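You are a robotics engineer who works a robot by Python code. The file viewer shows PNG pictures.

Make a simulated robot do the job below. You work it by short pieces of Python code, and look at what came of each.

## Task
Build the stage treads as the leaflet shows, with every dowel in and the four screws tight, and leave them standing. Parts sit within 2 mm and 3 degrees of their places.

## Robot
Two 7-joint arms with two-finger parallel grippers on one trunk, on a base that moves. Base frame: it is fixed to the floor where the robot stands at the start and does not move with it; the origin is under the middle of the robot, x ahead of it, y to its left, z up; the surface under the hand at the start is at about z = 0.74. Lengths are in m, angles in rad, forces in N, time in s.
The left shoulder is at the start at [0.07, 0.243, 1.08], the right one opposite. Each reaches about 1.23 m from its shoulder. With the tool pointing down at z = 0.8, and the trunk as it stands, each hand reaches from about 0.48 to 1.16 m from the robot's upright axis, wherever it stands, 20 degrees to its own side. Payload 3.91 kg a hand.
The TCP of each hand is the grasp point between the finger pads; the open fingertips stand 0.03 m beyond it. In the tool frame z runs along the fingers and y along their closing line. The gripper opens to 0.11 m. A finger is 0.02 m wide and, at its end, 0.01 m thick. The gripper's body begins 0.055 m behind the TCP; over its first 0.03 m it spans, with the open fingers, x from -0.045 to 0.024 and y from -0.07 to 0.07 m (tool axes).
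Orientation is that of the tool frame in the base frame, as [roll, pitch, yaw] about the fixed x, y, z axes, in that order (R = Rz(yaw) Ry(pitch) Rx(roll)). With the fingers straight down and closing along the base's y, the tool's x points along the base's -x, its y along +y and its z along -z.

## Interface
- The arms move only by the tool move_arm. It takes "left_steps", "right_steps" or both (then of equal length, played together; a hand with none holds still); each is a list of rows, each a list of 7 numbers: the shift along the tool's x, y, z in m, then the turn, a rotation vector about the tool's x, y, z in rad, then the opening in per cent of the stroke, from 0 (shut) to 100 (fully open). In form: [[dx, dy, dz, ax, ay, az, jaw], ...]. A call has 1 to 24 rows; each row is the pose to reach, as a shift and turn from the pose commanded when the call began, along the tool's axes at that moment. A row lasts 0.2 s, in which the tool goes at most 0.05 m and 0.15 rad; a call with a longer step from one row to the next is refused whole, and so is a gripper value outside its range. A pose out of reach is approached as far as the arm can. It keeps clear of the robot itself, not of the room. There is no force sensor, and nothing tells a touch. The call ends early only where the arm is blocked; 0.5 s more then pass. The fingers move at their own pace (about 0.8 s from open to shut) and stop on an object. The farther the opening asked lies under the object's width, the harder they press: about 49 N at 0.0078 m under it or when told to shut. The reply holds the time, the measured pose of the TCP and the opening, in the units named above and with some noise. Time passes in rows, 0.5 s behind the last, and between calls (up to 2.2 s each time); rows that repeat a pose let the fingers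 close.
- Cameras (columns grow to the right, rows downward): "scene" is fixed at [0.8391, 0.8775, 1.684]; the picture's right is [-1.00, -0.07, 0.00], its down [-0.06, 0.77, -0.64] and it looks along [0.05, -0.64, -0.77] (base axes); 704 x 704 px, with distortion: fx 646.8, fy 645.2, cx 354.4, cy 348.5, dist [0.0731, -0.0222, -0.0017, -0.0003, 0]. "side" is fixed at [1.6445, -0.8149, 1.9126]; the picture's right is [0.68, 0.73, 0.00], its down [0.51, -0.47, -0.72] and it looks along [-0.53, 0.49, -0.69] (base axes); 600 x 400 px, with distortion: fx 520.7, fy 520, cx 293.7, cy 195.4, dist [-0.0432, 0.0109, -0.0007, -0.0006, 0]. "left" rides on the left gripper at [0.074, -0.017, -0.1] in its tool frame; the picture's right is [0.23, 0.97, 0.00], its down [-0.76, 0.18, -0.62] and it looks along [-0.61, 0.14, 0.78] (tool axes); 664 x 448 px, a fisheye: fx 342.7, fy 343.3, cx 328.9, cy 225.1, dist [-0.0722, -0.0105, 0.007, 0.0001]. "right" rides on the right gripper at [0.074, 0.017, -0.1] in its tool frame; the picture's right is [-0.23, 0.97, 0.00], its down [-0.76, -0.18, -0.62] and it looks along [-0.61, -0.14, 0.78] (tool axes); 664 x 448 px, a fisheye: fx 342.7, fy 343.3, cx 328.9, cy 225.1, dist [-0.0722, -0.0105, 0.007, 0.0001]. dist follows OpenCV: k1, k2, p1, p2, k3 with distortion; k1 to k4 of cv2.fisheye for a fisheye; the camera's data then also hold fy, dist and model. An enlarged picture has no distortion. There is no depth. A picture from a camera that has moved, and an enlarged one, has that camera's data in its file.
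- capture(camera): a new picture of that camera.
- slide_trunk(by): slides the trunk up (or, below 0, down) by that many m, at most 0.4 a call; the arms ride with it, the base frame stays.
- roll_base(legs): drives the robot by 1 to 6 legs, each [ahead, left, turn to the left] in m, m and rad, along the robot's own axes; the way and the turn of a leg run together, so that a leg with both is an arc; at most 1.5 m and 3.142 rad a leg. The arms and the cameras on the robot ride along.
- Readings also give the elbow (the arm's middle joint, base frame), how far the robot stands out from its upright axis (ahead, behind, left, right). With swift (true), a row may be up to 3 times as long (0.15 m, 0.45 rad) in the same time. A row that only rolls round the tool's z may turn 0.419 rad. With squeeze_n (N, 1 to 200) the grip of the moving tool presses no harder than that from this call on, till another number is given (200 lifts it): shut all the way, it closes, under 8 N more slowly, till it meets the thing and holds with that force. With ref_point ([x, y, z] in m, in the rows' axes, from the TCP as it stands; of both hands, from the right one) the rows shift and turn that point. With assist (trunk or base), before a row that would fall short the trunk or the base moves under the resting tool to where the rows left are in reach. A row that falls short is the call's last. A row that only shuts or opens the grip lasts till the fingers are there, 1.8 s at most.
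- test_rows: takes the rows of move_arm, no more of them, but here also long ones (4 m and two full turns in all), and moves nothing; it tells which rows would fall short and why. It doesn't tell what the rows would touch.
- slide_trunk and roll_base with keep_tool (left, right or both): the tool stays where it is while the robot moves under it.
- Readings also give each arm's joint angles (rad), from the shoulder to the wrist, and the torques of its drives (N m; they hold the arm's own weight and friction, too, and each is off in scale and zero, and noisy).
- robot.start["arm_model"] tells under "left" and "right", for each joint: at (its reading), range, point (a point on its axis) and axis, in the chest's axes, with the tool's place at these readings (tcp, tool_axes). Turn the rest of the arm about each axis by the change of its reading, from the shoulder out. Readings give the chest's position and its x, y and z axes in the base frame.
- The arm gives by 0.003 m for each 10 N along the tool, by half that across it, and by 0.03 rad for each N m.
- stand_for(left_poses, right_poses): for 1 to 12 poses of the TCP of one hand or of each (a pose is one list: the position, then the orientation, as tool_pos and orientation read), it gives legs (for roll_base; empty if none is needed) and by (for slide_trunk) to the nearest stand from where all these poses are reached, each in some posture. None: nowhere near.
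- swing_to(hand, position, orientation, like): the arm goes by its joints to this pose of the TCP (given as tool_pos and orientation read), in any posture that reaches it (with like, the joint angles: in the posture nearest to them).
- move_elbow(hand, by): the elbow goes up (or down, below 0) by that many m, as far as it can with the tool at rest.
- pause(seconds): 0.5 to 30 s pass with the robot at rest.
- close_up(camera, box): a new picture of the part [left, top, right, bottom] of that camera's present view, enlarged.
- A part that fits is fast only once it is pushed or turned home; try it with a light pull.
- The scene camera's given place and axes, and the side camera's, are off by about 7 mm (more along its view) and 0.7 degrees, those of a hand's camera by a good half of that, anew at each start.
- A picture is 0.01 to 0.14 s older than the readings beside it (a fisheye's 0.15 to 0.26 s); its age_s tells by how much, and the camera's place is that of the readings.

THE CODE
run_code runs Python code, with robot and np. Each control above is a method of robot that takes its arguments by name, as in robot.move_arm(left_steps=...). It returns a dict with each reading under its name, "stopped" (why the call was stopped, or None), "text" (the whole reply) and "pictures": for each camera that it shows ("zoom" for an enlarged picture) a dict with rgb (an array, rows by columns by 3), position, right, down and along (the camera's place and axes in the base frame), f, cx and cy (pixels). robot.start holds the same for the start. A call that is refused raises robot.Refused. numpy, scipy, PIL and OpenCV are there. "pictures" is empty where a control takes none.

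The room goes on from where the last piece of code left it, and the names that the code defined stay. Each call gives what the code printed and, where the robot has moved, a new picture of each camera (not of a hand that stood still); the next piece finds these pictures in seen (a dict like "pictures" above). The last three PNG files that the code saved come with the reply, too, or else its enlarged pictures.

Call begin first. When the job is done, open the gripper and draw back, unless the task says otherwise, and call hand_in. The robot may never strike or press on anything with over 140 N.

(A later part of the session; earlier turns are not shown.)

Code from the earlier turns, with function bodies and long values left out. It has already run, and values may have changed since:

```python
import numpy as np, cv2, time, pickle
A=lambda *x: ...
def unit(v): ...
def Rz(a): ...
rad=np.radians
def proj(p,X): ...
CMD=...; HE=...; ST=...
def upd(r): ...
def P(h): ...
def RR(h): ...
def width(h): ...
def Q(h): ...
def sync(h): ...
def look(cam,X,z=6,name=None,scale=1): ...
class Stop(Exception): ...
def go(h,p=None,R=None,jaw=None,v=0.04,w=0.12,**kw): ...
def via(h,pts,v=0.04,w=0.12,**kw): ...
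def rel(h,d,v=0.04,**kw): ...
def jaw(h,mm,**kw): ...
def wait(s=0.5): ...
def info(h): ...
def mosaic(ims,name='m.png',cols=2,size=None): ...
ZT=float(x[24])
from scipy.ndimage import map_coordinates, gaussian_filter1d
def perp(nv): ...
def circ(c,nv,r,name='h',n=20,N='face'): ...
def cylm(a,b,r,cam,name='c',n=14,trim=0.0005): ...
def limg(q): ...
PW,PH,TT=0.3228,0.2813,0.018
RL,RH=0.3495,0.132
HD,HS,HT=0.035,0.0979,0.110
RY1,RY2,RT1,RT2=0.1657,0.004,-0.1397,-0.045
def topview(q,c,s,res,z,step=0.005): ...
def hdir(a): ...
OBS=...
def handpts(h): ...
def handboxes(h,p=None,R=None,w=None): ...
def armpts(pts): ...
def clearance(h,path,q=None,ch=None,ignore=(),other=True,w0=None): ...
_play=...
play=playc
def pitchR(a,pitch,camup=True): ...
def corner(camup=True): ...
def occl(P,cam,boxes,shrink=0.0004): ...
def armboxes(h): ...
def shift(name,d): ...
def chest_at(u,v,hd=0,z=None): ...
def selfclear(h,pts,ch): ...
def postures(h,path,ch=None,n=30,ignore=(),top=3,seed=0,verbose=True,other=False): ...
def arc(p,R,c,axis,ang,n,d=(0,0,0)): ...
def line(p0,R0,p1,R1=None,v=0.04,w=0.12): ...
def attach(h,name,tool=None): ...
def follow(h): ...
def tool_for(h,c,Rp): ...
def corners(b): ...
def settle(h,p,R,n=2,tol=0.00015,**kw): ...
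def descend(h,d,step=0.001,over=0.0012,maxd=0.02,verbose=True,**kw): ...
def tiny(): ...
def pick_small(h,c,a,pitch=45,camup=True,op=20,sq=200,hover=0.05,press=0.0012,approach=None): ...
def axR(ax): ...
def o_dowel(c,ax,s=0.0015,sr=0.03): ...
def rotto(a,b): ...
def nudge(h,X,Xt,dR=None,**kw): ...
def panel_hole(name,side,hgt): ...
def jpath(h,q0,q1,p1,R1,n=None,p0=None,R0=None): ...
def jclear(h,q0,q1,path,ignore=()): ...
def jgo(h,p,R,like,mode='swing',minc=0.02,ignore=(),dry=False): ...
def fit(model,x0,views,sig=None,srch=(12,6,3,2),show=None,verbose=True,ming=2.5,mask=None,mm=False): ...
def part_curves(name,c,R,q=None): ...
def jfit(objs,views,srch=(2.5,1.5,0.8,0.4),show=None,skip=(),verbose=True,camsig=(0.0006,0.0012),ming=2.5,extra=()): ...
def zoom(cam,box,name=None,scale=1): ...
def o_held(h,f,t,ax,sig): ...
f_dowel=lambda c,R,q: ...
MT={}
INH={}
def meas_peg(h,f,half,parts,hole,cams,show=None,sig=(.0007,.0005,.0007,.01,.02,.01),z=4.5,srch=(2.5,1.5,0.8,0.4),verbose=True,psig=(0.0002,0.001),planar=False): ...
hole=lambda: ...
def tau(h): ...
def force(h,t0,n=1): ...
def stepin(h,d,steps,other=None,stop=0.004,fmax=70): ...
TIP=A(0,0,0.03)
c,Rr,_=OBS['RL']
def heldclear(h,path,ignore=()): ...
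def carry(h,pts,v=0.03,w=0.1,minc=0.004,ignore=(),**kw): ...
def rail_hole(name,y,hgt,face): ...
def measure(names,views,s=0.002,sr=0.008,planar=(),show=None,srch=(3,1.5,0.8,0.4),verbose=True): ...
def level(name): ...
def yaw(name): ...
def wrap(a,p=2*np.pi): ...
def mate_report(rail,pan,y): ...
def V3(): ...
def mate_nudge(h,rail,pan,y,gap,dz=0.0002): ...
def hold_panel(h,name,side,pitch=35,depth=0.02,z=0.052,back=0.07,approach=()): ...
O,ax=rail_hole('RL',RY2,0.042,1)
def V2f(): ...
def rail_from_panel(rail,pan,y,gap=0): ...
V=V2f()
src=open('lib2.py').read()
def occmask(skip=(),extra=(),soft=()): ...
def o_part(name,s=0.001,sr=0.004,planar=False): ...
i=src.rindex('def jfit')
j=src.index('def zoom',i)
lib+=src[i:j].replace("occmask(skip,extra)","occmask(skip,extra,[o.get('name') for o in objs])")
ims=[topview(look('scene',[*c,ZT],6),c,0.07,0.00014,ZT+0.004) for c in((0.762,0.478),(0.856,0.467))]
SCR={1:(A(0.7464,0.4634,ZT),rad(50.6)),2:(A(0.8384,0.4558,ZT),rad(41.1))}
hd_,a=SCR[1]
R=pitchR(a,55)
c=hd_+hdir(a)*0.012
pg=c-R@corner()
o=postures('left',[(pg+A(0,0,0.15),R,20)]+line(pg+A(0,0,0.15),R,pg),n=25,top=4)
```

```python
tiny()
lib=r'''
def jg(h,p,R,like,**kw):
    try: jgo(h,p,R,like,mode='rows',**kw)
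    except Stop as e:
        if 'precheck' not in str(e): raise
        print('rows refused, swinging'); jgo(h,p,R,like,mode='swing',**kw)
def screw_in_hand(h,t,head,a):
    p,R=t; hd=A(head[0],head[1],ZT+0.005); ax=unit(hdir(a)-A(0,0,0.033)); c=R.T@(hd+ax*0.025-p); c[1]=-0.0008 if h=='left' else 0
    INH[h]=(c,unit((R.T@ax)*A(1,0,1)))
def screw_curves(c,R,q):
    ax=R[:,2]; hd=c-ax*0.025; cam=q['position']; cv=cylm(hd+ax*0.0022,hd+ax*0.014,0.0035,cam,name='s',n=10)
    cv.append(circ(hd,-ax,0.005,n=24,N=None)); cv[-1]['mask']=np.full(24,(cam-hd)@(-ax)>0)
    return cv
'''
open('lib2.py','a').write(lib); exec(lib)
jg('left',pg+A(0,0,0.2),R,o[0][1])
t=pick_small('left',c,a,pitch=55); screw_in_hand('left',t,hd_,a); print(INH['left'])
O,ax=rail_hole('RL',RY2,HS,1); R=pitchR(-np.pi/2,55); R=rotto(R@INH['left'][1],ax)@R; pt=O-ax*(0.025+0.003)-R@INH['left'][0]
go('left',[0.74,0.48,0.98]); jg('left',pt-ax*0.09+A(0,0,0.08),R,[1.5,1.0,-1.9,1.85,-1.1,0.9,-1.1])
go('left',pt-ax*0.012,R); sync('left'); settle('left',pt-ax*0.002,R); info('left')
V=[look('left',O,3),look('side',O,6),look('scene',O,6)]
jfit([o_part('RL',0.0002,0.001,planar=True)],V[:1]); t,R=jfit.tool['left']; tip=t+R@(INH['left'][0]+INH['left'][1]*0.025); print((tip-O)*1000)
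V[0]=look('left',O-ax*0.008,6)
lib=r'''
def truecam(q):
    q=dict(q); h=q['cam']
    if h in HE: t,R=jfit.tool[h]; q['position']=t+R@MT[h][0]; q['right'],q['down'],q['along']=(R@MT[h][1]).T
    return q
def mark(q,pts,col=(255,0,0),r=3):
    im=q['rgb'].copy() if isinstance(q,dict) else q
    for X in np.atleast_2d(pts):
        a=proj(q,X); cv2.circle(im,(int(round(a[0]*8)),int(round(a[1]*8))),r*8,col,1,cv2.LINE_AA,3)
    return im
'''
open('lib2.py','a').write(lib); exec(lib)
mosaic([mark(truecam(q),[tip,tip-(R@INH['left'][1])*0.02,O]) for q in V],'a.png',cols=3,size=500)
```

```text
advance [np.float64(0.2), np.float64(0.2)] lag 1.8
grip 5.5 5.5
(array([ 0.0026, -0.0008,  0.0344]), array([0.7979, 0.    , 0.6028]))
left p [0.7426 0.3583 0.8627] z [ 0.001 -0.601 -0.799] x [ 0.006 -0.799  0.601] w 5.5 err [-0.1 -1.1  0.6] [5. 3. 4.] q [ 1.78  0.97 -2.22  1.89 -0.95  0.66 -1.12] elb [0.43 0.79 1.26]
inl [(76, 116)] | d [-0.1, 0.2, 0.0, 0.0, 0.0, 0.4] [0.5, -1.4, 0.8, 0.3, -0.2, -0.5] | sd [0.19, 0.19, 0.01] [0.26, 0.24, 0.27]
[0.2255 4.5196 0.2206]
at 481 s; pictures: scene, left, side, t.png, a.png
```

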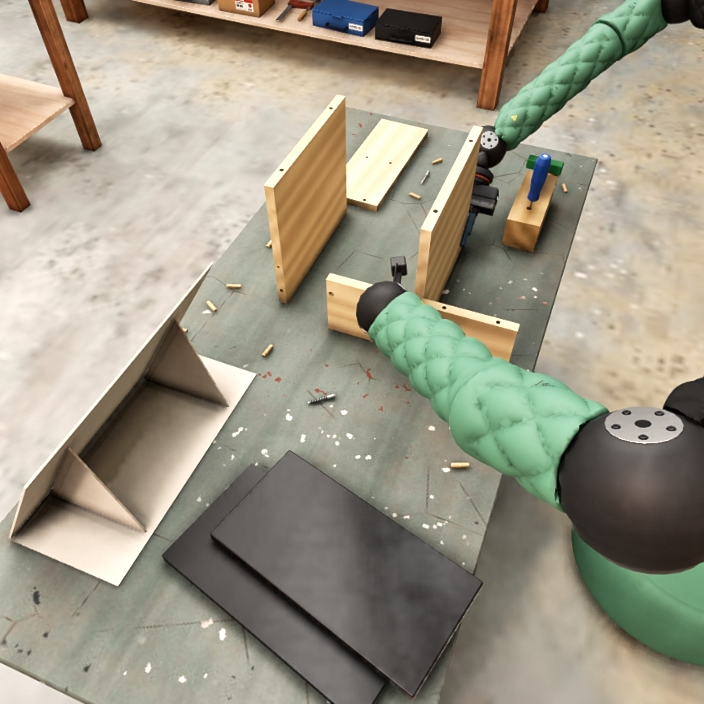

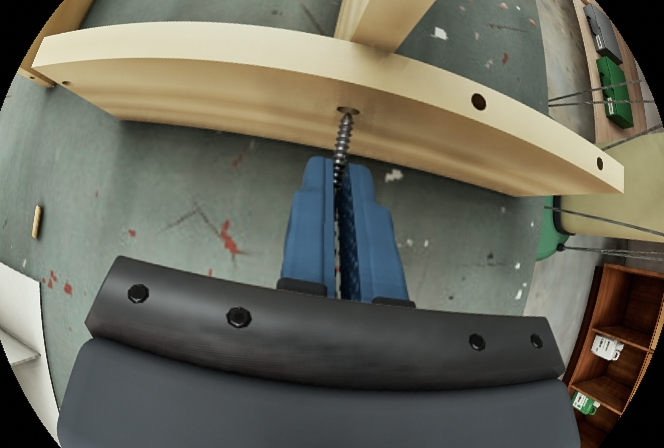

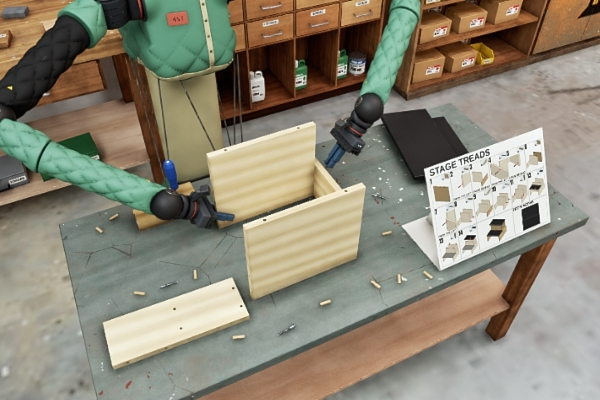

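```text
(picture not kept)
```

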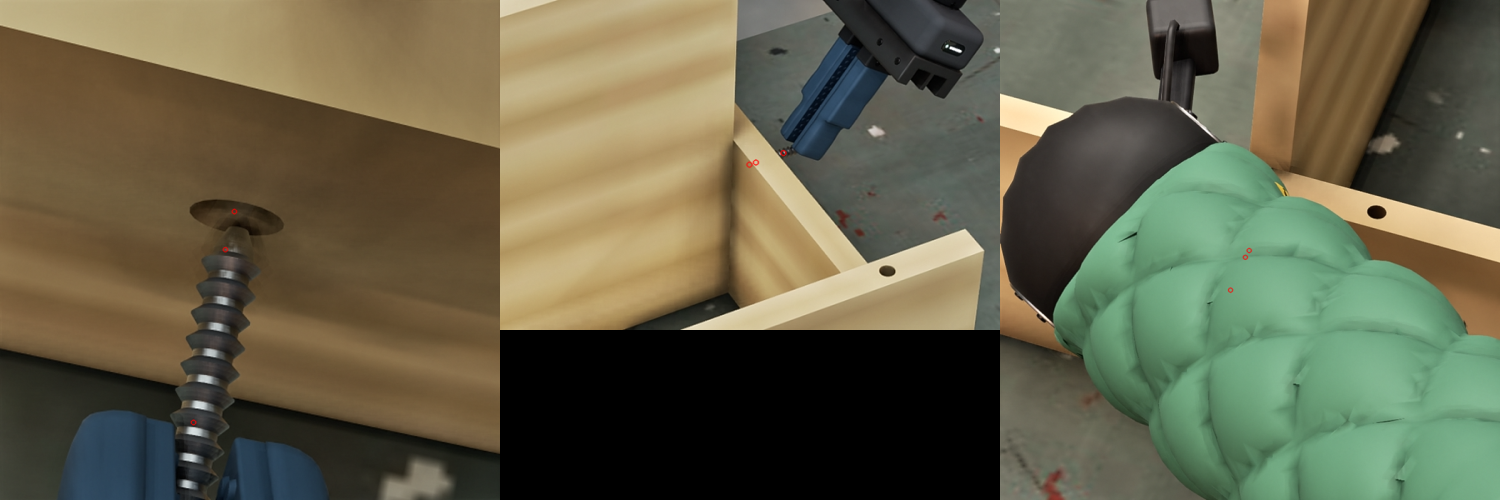

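```python
stepin('left',ax,[0.002]*12,'right',stop=0.0025,fmax=12); info('left')
mosaic([look('left',O-ax*0.008,6),look('side',O,6)],'a.png',size=500)
```

```text
cmd:adv 2.0:2.4/-0.0(-1N) 4.0:3.4/0.0(1N) 6.0:6.1/-0.0(-1N) 8.0:6.1/0.0(-1N) 10.0:8.9/0.0(1N) 12.0:9.0/0.1(5N) lateral [ 2. -0.  0.]
left p [0.7446 0.3493 0.8627] z [ 0.003 -0.601 -0.799] x [ 0.006 -0.799  0.601] w 5.5 err [1.9 1.9 0.6] [5. 2. 5.] q [ 1.78  0.96 -2.22  1.89 -0.96  0.65 -1.1 ] elb [0.43 0.79 1.26]
at 484 s; pictures: scene, left, side, a.png
```

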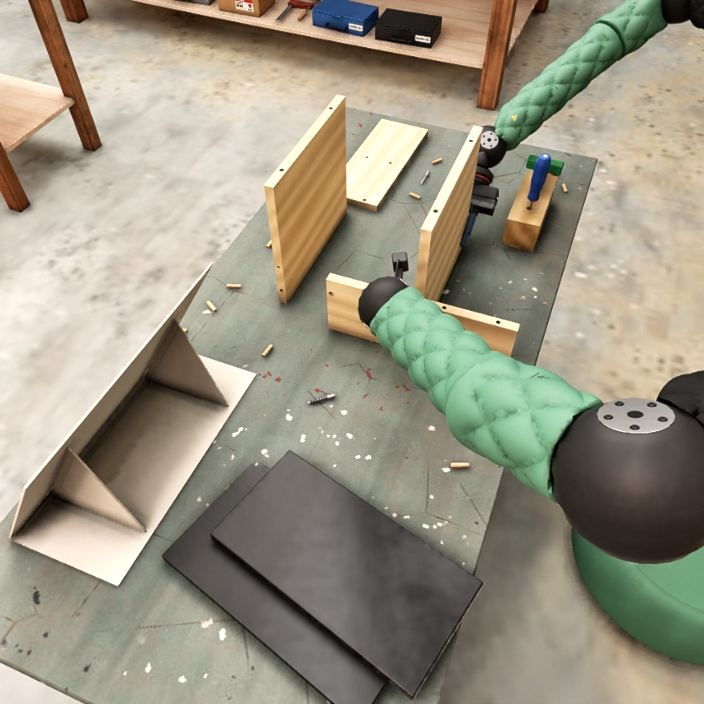

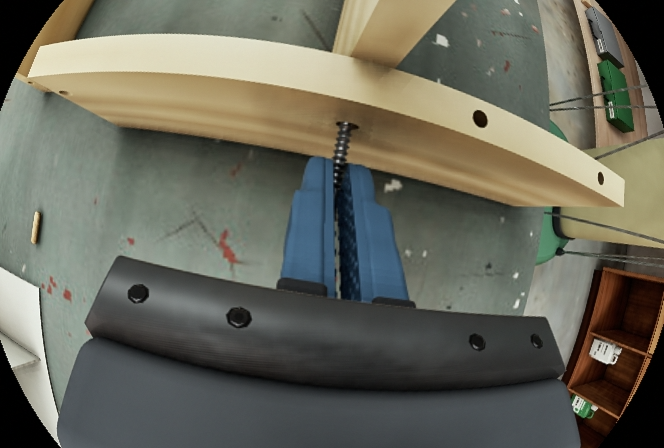

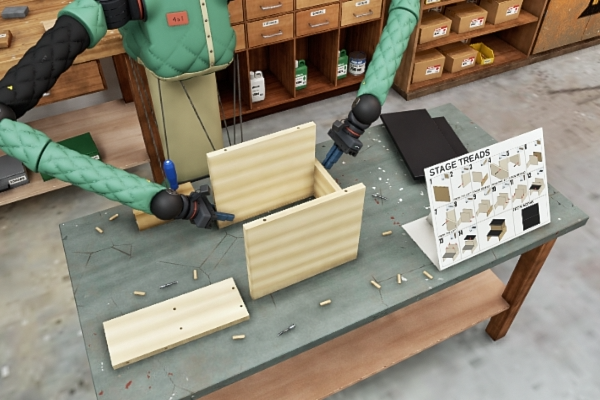

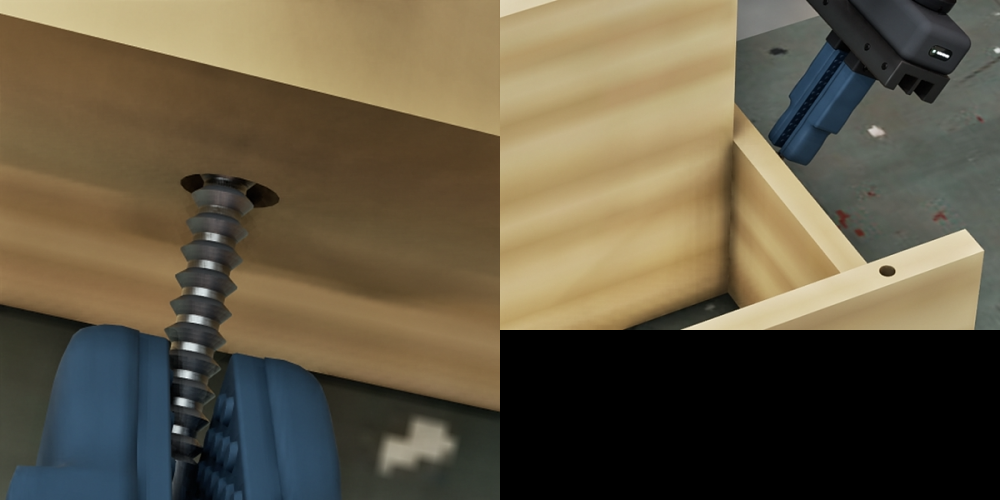

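```python
rel('left',[-0.0005,0,0],safe=False)
stepin('left',ax,[0.002]*9,'right',stop=0.004,fmax=14); info('left')
mosaic([look('left',O-ax*0.008,6),look('side',O,6)],'a.png',size=500)
```

```text
cmd:adv 2.0:-0.0/0.0(3N) 4.0:3.3/0.0(3N) 6.0:6.1/0.0(4N) 8.0:7.7/0.0(2N) 10.0:10.8/0.0(3N) 12.0:11.3/0.1(1N) 14.0:10.6/0.1(6N) 16.0:13.0/0.9(11N) 18.0:13.9/2.2(10N) lateral [-0.1  0.   0.7]
left p [0.7434 0.333  0.8627] z [ 0.002 -0.595 -0.804] x [ 0.006 -0.804  0.595] w 5.5 err [1.2 3.6 0.6] [13.  3.  4.] q [ 1.78  0.93 -2.22  1.9  -0.98  0.63 -1.06] elb [0.44 0.77 1.26]
at 491 s; pictures: scene, left, side, a.png
```

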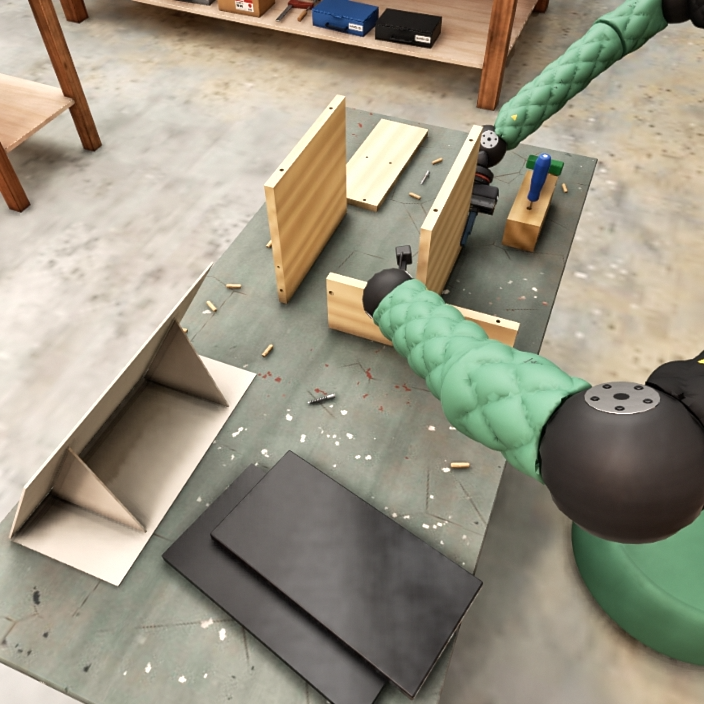

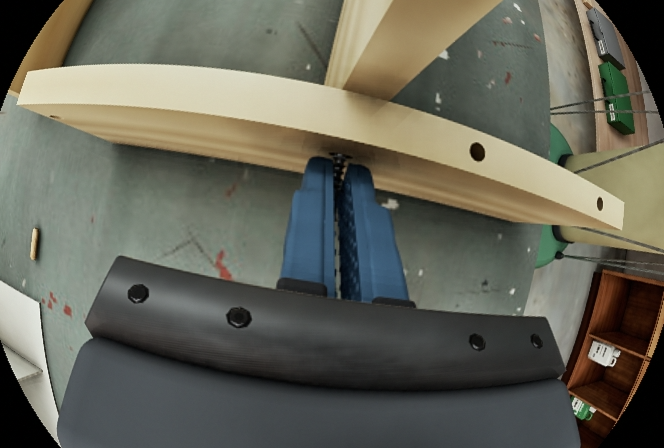

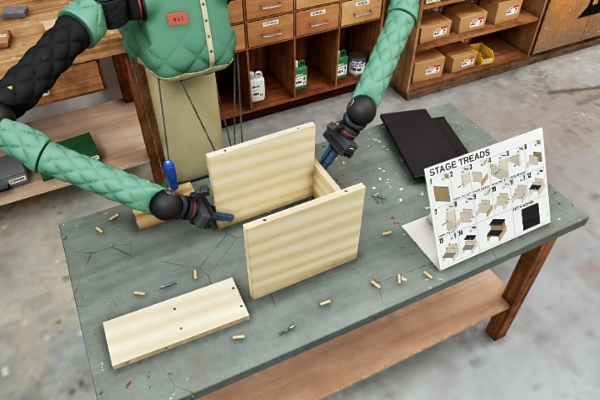

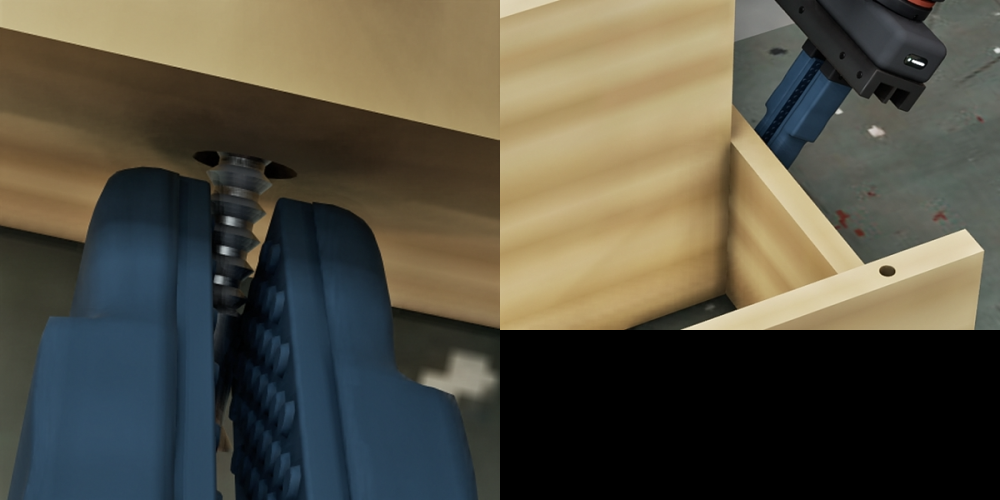

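```python
rel('left',-ax*0.005,v=0.003,safe=False); jaw('left',10,safe=False); jaw('left',24,safe=False)
rel('left',-ax*0.03+A(0,0,0.025),v=0.015,safe=False)
R=pitchR(np.arctan2(ax[1],ax[0]),0); go('left',O-ax*0.055-R@TIP,R,24/1.1); wait(); info('left')
V=[look('left',O-ax*0.015,5),look('scene',O-ax*0.015,6),look('side',O-ax*0.015,6)]
o_s=dict(f=screw_curves,c=O-ax*0.004,R=axR(ax),sig=[.002]*3+[.03]*3)
(sc,sR),_=jfit([o_s,o_part('RL',0.0007,0.001,planar=True)],V,show='a.png'); print('head-mouth',(sc-sR[:,2]*0.025-O)*1000,sR[:,2])
```

```text
left p [0.7443 0.3887 0.8382] z [-0.001 -1.    -0.006] x [-0.002 -0.006  1.   ] w 24.1 err [ 0.3 -1.   0.9] [ 6. -2.  1.] q [ 1.08  1.06 -1.61  1.63  0.02  1.   -2.12] elb [0.36 0.82 1.07]
inl [(49, 60), (106, 115), (28, 33)] | d [-0.8, -0.8, -1.4, -8.2, -0.0, -17.5] [-0.4, 0.4, 0.0, 0.0, 0.0, 0.0] [-0.3, 0.1, -0.3, 0.2, -0.1, -0.0] | sd [0.19, 0.31, 0.49] [0.09, 0.07, 0.01] [0.14, 0.4, 0.15]
head-mouth [-0.341  28.1884 -1.5575] [-0.0196 -0.9998  0.0082]
at 498 s; pictures: scene, left, side, a.png
```

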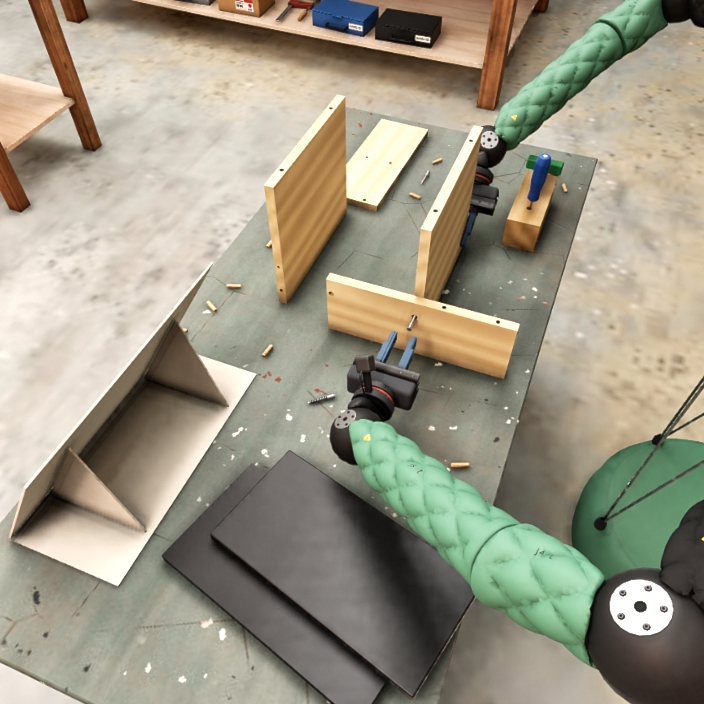

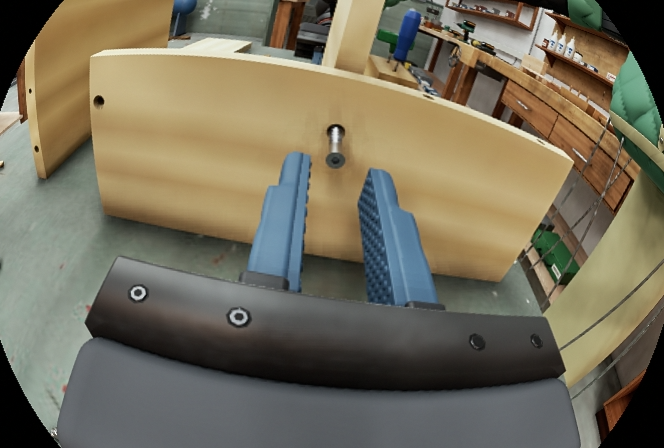

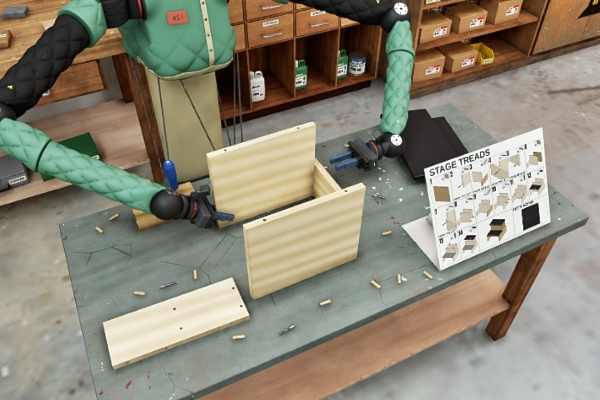

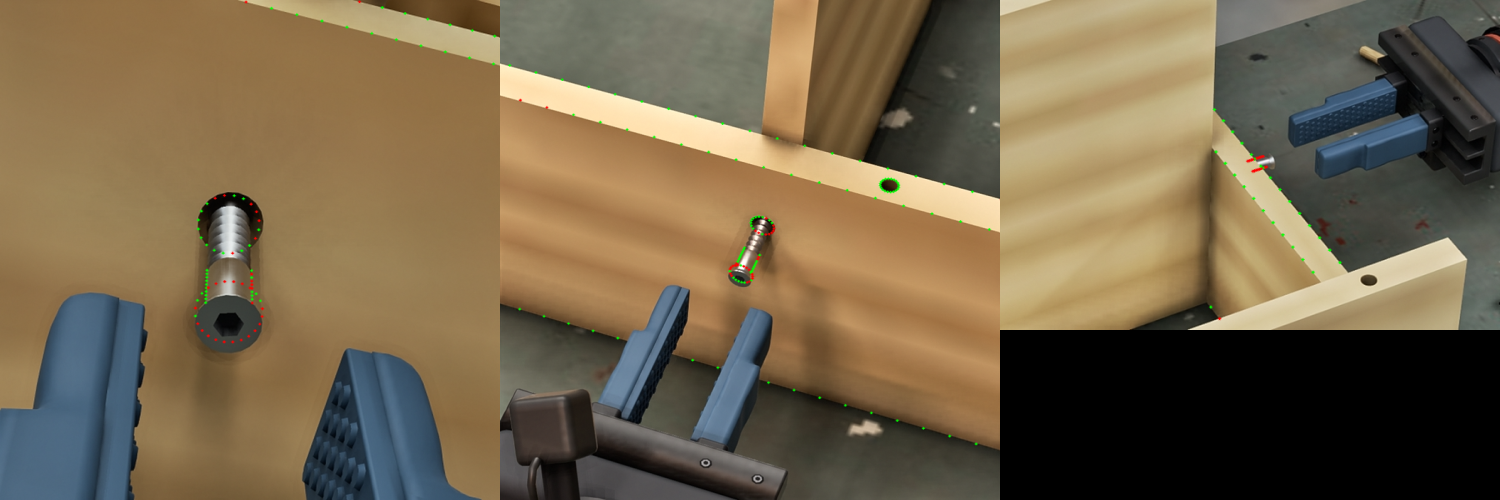

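```python
lib=r'''
def meas_screw(h,rail,y,guess,cams=None,show=None,verbose=True,z=6):
    O,ax=rail_hole(rail,y,HS,1); X=O-ax*guess*0.6; V=[look(c,X,z if c==h else 6) for c in (cams or [h,'scene'])]; best=None
    Ra=axR(ax)
    for g in([guess] if np.isscalar(guess) else guess):
        o=dict(f=screw_curves,c=O-ax*(g-0.025),R=Ra,B=Ra,sig=[.0002,.0002,.002,.01,.01,1e-5])
        (sc,sR),(c,Rp)=jfit([o,o_part(rail,0.0007,0.001,planar=True)],V,show=show,verbose=verbose)
    OBS[rail]=(c,Rp,OBS[rail][2]); O,ax=rail_hole(rail,y,HS,1); hd=sc-sR[:,2]*0.025; meas_screw.V=V
    if verbose: print('out %.2f'%(-(hd-O)@ax*1000),'lateral',((hd-O-ax*((hd-O)@ax))*1000).round(2))
    return -(hd-O)@ax,O,ax
def spin(h,c,ax,ang,feed=0,w=0.3,jw=None):
    """turn the commanded pose about the line (c,ax) given in the commanded frame"""
    n=max(1,int(np.ceil(abs(ang)/w))); p,R=CMD[h][:2]
    if w>0.15:
        return [(a,b,jw) for a,b,_ in arc(p,R,c,ax,ang,n,unit(ax)*feed)]
    return [(a,b,jw) for a,b,_ in arc(p,R,c,ax,ang,n,unit(ax)*feed)]
'''
open('lib2.py','a').write(lib); exec(lib)
out,O,ax=meas_screw('left','RL',RY2,0.032); q0=meas_screw.V[0]
t,R=jfit.tool['left']; print('tool true-read',(t-P('left'))*1000)
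nudge('left',t+R@TIP,O-ax*(out+0.004),rotto(R[:,2],ax),v=0.01)
path=spin('left',CMD['left'][0],CMD['left'][1][:,2],rad(-135),w=0.14); print({k:v for k,v in clearance('left',path)[0].items() if v[0]<0.03})
play({'left':path}); info('left'); print(ST['text'].split('\n')[-8:])
pp=P('left'); Rr=RR('left'); print('tip vs axis',(pp+Rr@TIP-(O-ax*(out+0.004)))*1000)
rel('left',ax*0.012,v=0.006,safe=False); jaw('left',0,safe=False); print(width('left')); t0=tau('left')
play({'left':spin('left',CMD['left'][0],CMD['left'][1][:,2],rad(180),feed=0.004,w=0.14)},safe=False); info('left'); print(tau('left')-t0)
jaw('left',22,safe=False); rel('left',-ax*0.03,v=0.015,safe=False)
play({'left':spin('left',CMD['left'][0],CMD['left'][1][:,2],rad(-45),w=0.14)})
out2,O,ax=meas_screw('left','RL',RY2,out-0.001); mosaic([q0,meas_screw.V[0]],'a.png',size=500)
```

```text
inl [(32, 46), (91, 107)] | d [-0.0, 0.1, -0.7, 3.2, 4.4, 0.0] [-0.3, 0.4, 0.0, 0.0, 0.0, 0.6] [0.0, -0.1, 0.3, -0.0, -0.0, 0.1] | sd [0.14, 0.18, 0.36] [0.09, 0.07, 0.01] [0.16, 0.5, 0.26]
out 32.22 lateral [ 0.42 -0.   -0.17]
tool true-read [ 0.0459 -0.1323  0.2806]
{('hand', 'table'): (0.0011, 16)}
Traceback (most recent call last):
  File "code70", line 23, in <module>
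    play({'left':path}); info('left'); print(ST['text'].split('\n')[-8:])
    ~~~~^^^^^^^^^^^^^^^
Stop: clearance left {('hand', 'table'): (0.0011, 16)} of 17
at 499 s; pictures: scene, left, side, 748_zoom.png, 749_zoom.png
```

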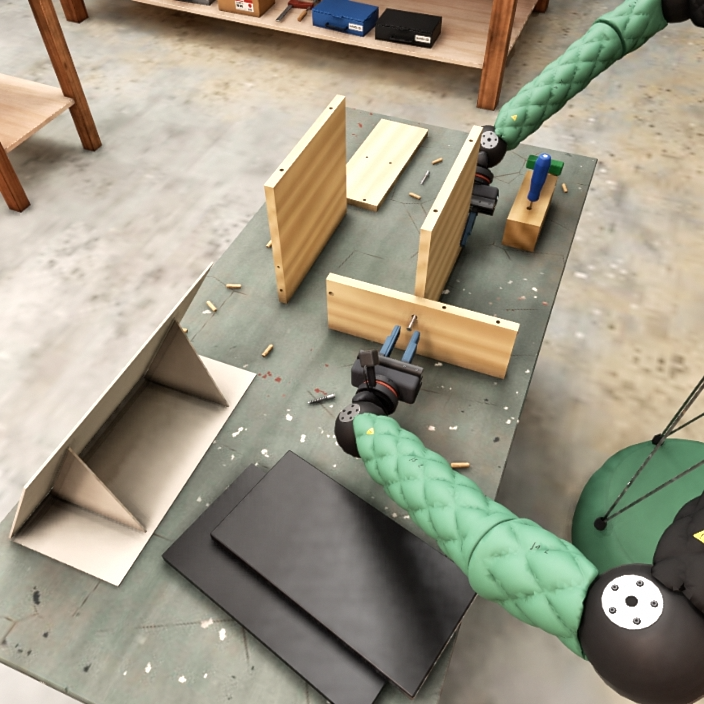

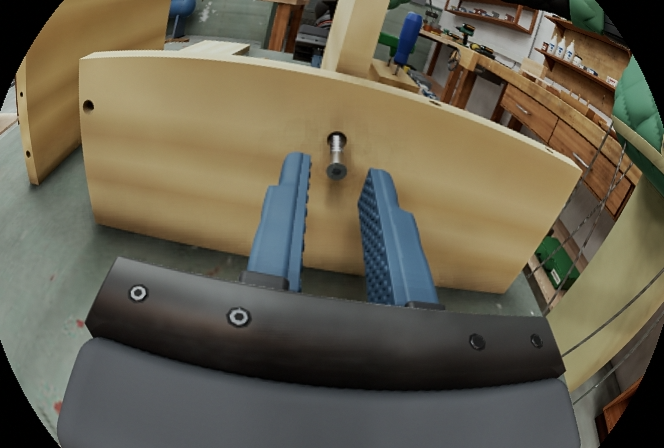

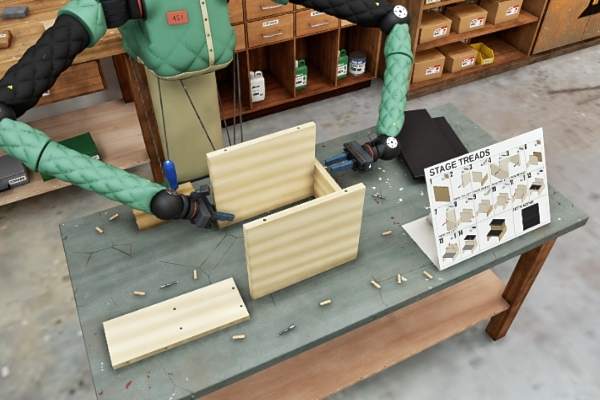

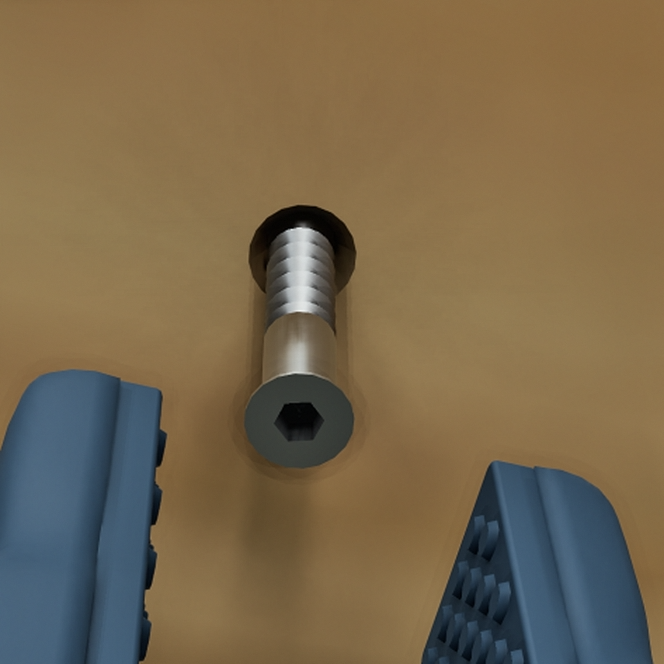

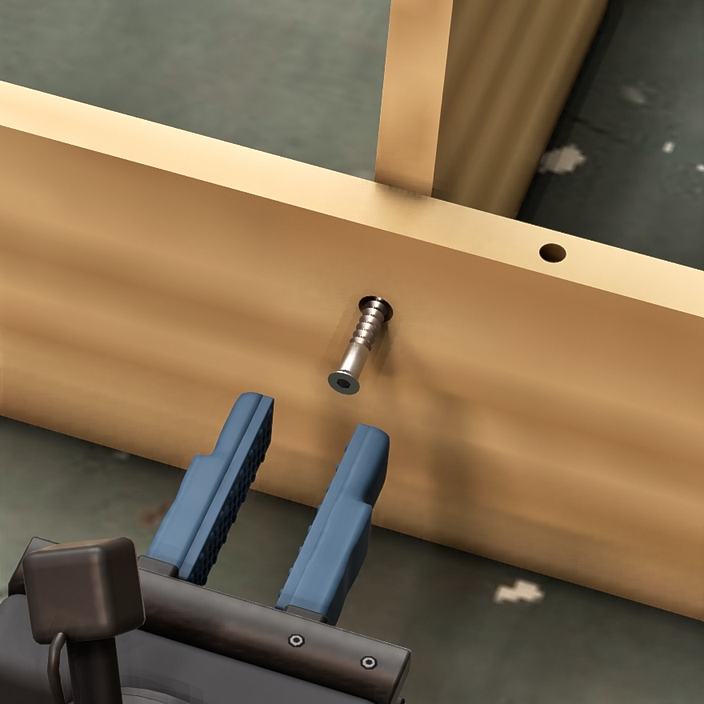

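```python
tiny()
r=upd(robot.move_elbow(hand='left',by=-0.12)); info('left'); print(r.get("left joints allow a turn about the tool's z of"))
path=spin('left',CMD['left'][0],CMD['left'][1][:,2],rad(-120),w=0.14); print({k:v for k,v in clearance('left',path)[0].items() if v[0]<0.04})
play({'left':path}); info('left')
pp=P('left'); Rr=RR('left'); print('tip vs axis',(pp+Rr@TIP-(O-ax*(out+0.004)))*1000)
rel('left',ax*0.012,v=0.006,safe=False); jaw('left',0,safe=False); print(width('left')); t0=tau('left')
play({'left':spin('left',CMD['left'][0],CMD['left'][1][:,2],rad(180),feed=0.004,w=0.14)},safe=False); info('left'); print(tau('left')-t0)
jaw('left',22,safe=False); rel('left',-ax*0.03,v=0.015,safe=False)
play({'left':spin('left',CMD['left'][0],CMD['left'][1][:,2],rad(-60),w=0.14)})
out2,O,ax=meas_screw('left','RL',RY2,out-0.001); mosaic([q0,meas_screw.V[0]],'a.png',size=500)
```

```text
left p [0.7446 0.3717 0.8364] z [-0.001 -1.     0.004] x [0.003 0.004 1.   ] w 24.1 err [ 1.3 -0.9  0.2] [2. 3. 2.] q [ 0.6   0.97 -0.95  1.64 -0.39  1.03 -1.8 ] elb [0.31 0.79 0.96]
None
{('hand', 'table'): (0.0157, 14), ('finger', 'RL'): (0.0372, 13)}
left p [0.7449 0.3718 0.8368] z [ 0.004 -1.     0.003] x [ 0.864  0.002 -0.504] w 24.1 err [ 1.7 -0.7  0.6] [3. 4. 7.] q [ 0.92  1.04 -1.4   1.64 -0.1   0.98  0.07] elb [0.34 0.81 1.03]
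tip vs axis [ 1.5227  0.401  -0.4329]
0.0082
left p [0.7451 0.3574 0.837 ] z [ 0.002 -1.     0.001] x [-0.864 -0.001  0.504] w 8.0 err [1.9 0.9 0.8] [6. 4. 4.] q [ 0.45  0.87 -0.69  1.65 -0.6   1.07 -2.69] elb [0.29 0.76 0.89]
[-4.76  2.86 -2.53  5.28 -0.19 -0.56 -0.2 ]
inl [(43, 49), (124, 133)] | d [0.2, 0.1, 2.0, 7.0, -4.2, 0.0] [-0.1, -0.2, 0.0, 0.0, 0.0, 0.4] [-1.1, 0.6, -0.5, 0.1, -0.0, -0.2] | sd [0.12, 0.16, 0.22] [0.09, 0.06, 0.01] [0.13, 0.5, 0.25]
out 29.35 lateral [-0.28  0.   -0.17]
at 515 s; pictures: scene, left, side, t.png, a.png
```

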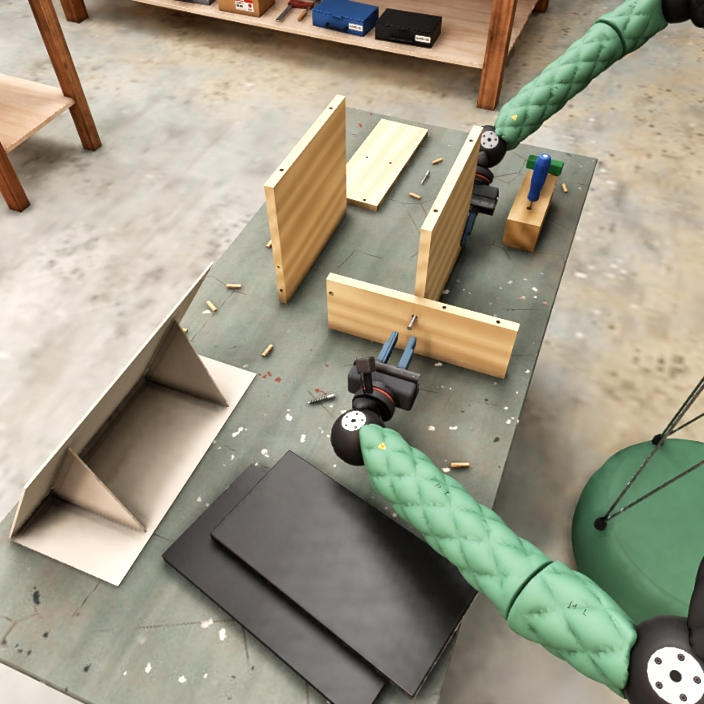

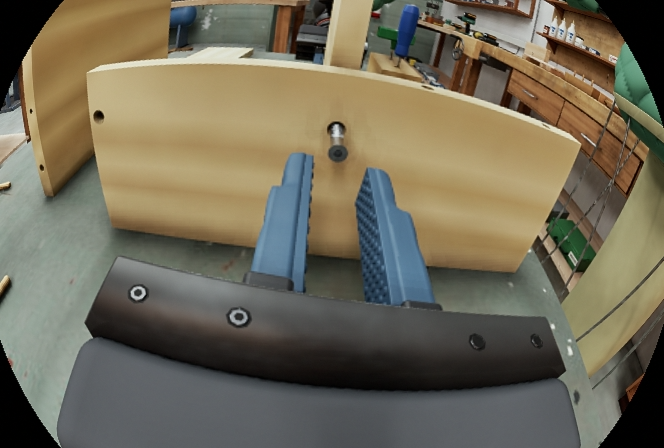

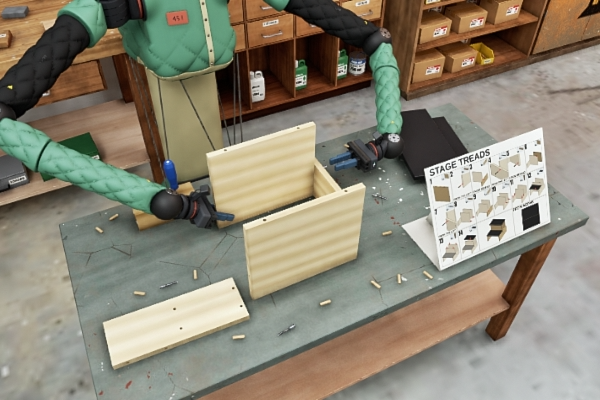

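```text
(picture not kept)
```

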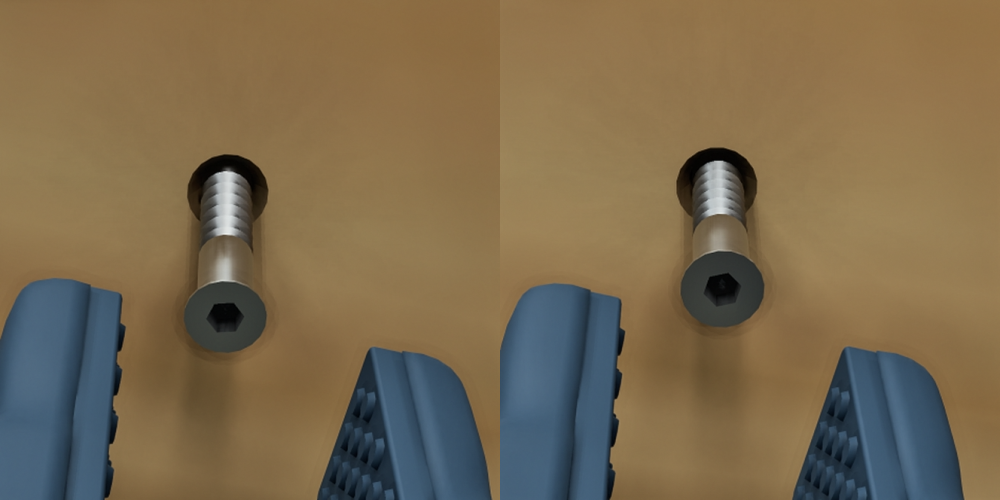

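```python
tiny()
lib=r'''
def roll(h,ang,feed=0,w=0.4,**kw):
    p,R,_=CMD[h]; n=max(1,int(np.ceil(abs(ang)/(w if feed==0 else 0.145))))
    return _play({h:[(p+R[:,2]*feed*i/n,R@Rz(ang*i/n),None) for i in range(1,n+1)]},**kw)
def hand_turns(h,rail,y,out,n,per=0.0015,lo=-120,hi=60,pre=0.0015):
    """starts and ends camera-up, fingertips before the head; needs a fresh jfit.tool"""
    O,ax=rail_hole(rail,y,HS,1); t,R=jfit.tool[h]; dep=min(0.007,out-n*per-0.003)
    nudge(h,t+R@TIP,O-ax*(out-dep),rotto(R[:,2],ax),v=0.008); roll(h,rad(lo)); log=[]
    for i in range(n):
        jaw(h,0,safe=False,squeeze_n=200); w=width(h); t0=tau(h); roll(h,rad(hi-lo),feed=per+pre); log.append('w%.1f t%.2f'%(w*1000,(tau(h)-t0)[6]))
        jaw(h,20,safe=False); rel(h,-ax*pre,safe=False); roll(h,rad(lo-hi) if i<n-1 else rad(-hi))
    rel(h,-ax*0.022,v=0.012,safe=False); print(log)
'''
open('lib2.py','a').write(lib); exec(lib)
out=out2; ims=[]
for k in range(2):
    hand_turns('left','RL',RY2,out,2); out,O,ax=meas_screw('left','RL',RY2,out-0.003); ims.append(meas_screw.V[0]); info('left')
mosaic(ims,'a.png',size=500)
```

```text
['w8.3 t-0.17', 'w9.0 t0.05']
inl [(40, 57), (122, 129)] | d [0.1, 0.2, -2.5, 13.0, -0.9, 0.0] [-0.1, -0.3, 0.0, 0.0, 0.0, 0.3] [-0.5, 0.1, 0.3, 0.0, 0.0, -0.0] | sd [0.14, 0.17, 0.24] [0.09, 0.06, 0.01] [0.14, 0.47, 0.29]
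out 29.08 lateral [-0.24  0.   -0.44]
left p [0.7447 0.3762 0.8385] z [-0.008 -1.    -0.006] x [ 0.001 -0.006  1.   ] w 20.6 err [1.9 0.8 0. ] [ 6.  1. -2.] q [ 0.59  0.96 -0.92  1.64 -0.42  1.04 -1.78] elb [0.3  0.79 0.96]
['w8.7 t-0.12', 'w8.2 t-0.13']
inl [(43, 54), (92, 113)] | d [-0.2, 0.1, -0.3, 4.9, 2.4, 0.0] [-0.3, -0.2, 0.0, 0.0, 0.0, 0.5] [-1.1, 0.1, 0.1, 0.1, -0.0, -0.3] | sd [0.13, 0.17, 0.31] [0.09, 0.06, 0.01] [0.15, 0.47, 0.25]
out 26.64 lateral [ 0.41 -0.   -0.24]
left p [0.7455 0.3756 0.8373] z [ 0.002 -1.    -0.   ] x [-0. -0.  1.] w 19.7 err [3.6 0.7 0.2] [ 6. -0.  2.] q [ 0.58  0.97 -0.92  1.64 -0.41  1.03 -1.78] elb [0.3  0.79 0.95]
at 558 s; pictures: scene, left, side, t.png, a.png
```

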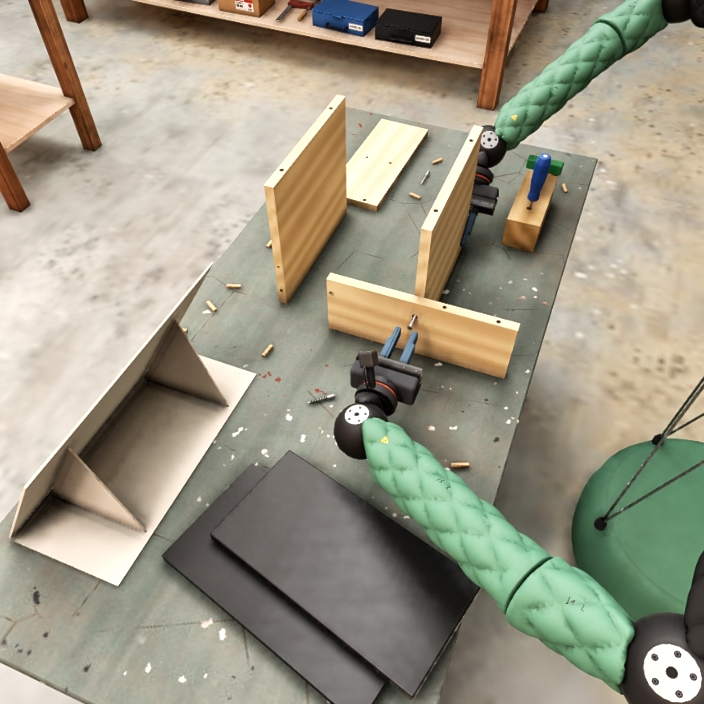

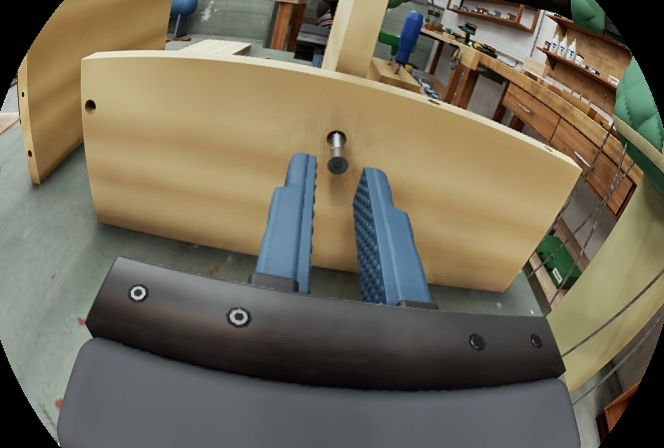

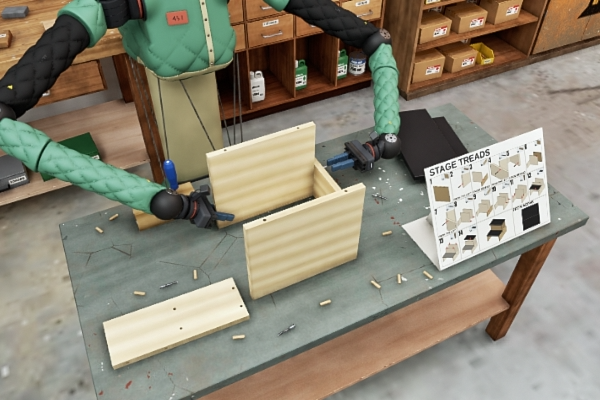

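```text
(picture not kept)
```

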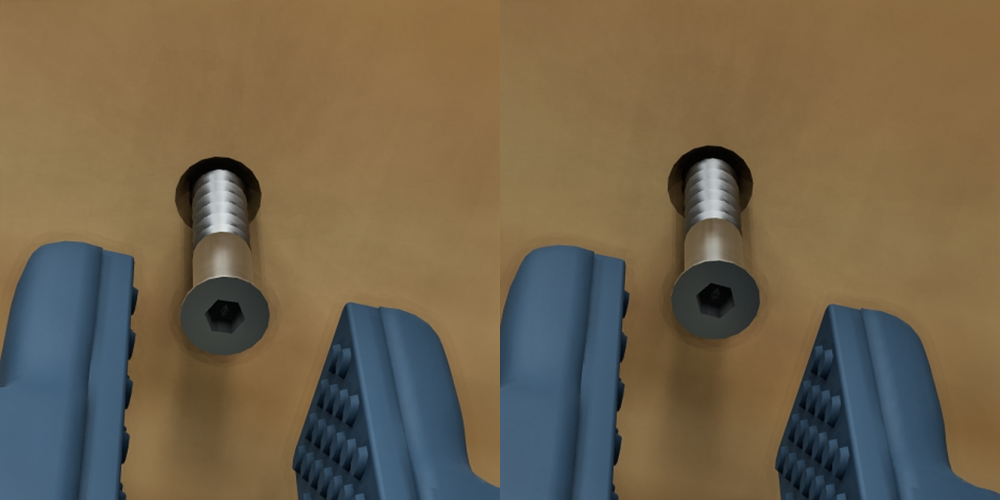

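```python
tiny()
lib=r'''
def head_scan(q,O,ax,lo,hi):
    """score the head's rim along the hole axis; returns best stand-out and image shift"""
    I=limg(q); e1,e2=perp(ax); a=np.linspace(0,2*np.pi,40,endpoint=False)[:,None]; ring=np.cos(a)*e1+np.sin(a)*e2; g=I.mean(2); best=[]
    def samp(uv): return map_coordinates(g,[uv[...,1],uv[...,0]],order=1,mode='nearest')
    side=unit(np.cross(ax,O-q['position'])); offs=np.arange(-0.0016,0.0017,0.0002)
    for s in np.arange(lo,hi,0.00015):
        c=O-ax*s+side*offs[:,None,None]; pr=lambda r: samp(proj(q,(c+ring*r).reshape(-1,3)).reshape(len(offs),40,2))
        inn=pr(0.0047); sc=np.minimum(np.abs(pr(0.0053)-inn),30).mean(1)-1.0*np.abs(inn-pr(0.004)).mean(1)-0.7*inn.std(1); k=sc.argmax(); best.append((sc[k],s,offs[k]))
    return max(best)
def hex_angle(q,c,ax,r=0.00231):
    """angle (deg, mod 60, clockwise seen from the head, from straight up) of a socket corner"""
    up=unit(A(0,0,1)-ax*ax[2]); rt=np.cross(ax,up); g=limg(q).mean(2); best=[]
    t=np.linspace(-0.4,0.4,7)
    for du in np.arange(-0.0004,0.00041,0.0001):
      for dr in np.arange(-0.0004,0.00041,0.0001):
        an=rad(np.arange(0,60,2.))[:,None,None]+rad(30+60*np.arange(6))[None,:,None]; n=np.cos(an)[...,None]*up+np.sin(an)[...,None]*rt; tg=np.cross(ax,n)
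        b=c+up*du+rt*dr+n*r*0.866+tg*(t[None,None,:,None]*r); f=lambda X:(lambda uv:map_coordinates(g,[uv[:,1],uv[:,0]],order=1,mode='nearest'))(proj(q,X.reshape(-1,3))).reshape(30,-1)
        sc=np.minimum(np.abs(f(b+n*0.00012)-f(b-n*0.00012)),20).mean(1); k=sc.argmax(); best.append((sc[k],k*2.,du,dr))
    return max(best)
def meas_screw(h,rail,y,lo=0.0,hi=0.034,cams=None,show=None,verbose=True,guess=None):
    O,ax=rail_hole(rail,y,HS,1); X=O-ax*(lo+hi)*0.3; V=[look(c,X,5.5 if c==h else 6) for c in (cams or [h,'scene' if h=='left' else 'side'])]
    (c,Rp),=jfit([o_part(rail,0.0007,0.001,planar=True)],V,verbose=False); OBS[rail]=(c,Rp,OBS[rail][2]); O,ax=rail_hole(rail,y,HS,1)
    q=truecam(V[0]); sc,s,off=head_scan(q,O,ax,lo,hi); side=unit(np.cross(ax,O-q['position'])); hd=O-ax*s+side*off
    hx=hex_angle(q,hd,ax); meas_screw.V=V; meas_screw.q=q; meas_screw.hex=hx[1]; meas_screw.head=hd
    e1,e2=perp(ax); a=np.linspace(0,2*np.pi,12,endpoint=False)[:,None]; up=A(0,0,1); rt=np.cross(ax,up); an=rad(hx[1]+60*np.arange(6))[:,None]
    meas_screw.im=mark(q,np.vstack([hd+(np.cos(a)*e1+np.sin(a)*e2)*0.005,O+(np.cos(a)*e1+np.sin(a)*e2)*0.0051,hd+up*hx[2]+rt*hx[3]+0.00231*(np.cos(an)*up+np.sin(an)*rt)]),r=1)
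    if verbose: print('out %.2f off %.1f score %.0f hex %.0f (%.0f)'%(s*1000,off*1000,sc,hx[1],hx[0]),fit.inl)
    return s,O,ax
'''
open('lib2.py','a').write(lib); exec(lib)
out,O,ax=meas_screw('left','RL',RY2,0.02,0.034); ims=[meas_screw.im]
t,R=jfit.tool['left']; nudge('left',t+R@TIP,O-ax*(out-0.007),rotto(R[:,2],ax),v=0.008)
jaw('left',0,safe=False); roll('left',rad(25),feed=0.002); jaw('left',20,safe=False); roll('left',rad(-25)); rel('left',-ax*0.024,v=0.012,safe=False)
out,O,ax=meas_screw('left','RL',RY2,0.02,0.034); ims.append(meas_screw.im); mosaic(ims,'a.png',size=500)
```

```text
out 25.85 off 1.4 score 16 hex 32 (19) [(8, 13), (85, 91)]
out 29.60 off 0.2 score 16 hex 32 (19) [(11, 18), (85, 92)]
at 563 s; pictures: scene, left, side, t.png, a.png
```

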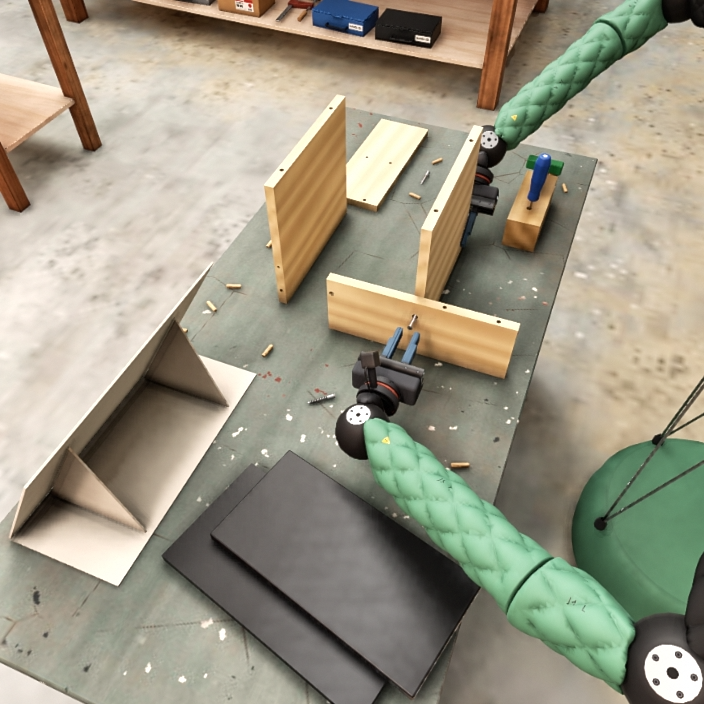

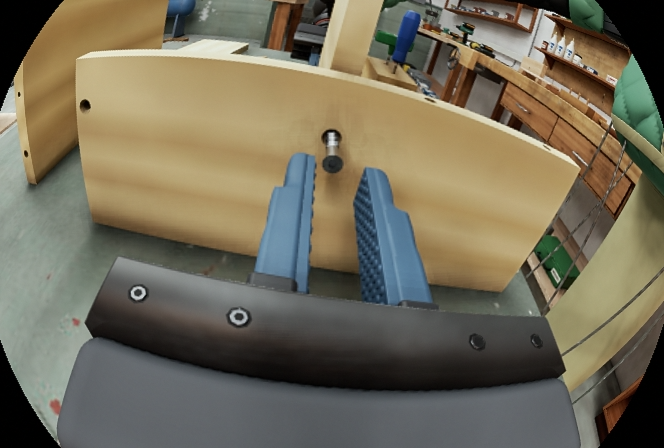

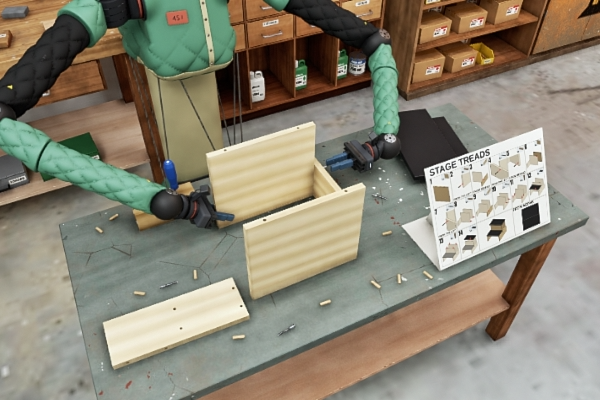

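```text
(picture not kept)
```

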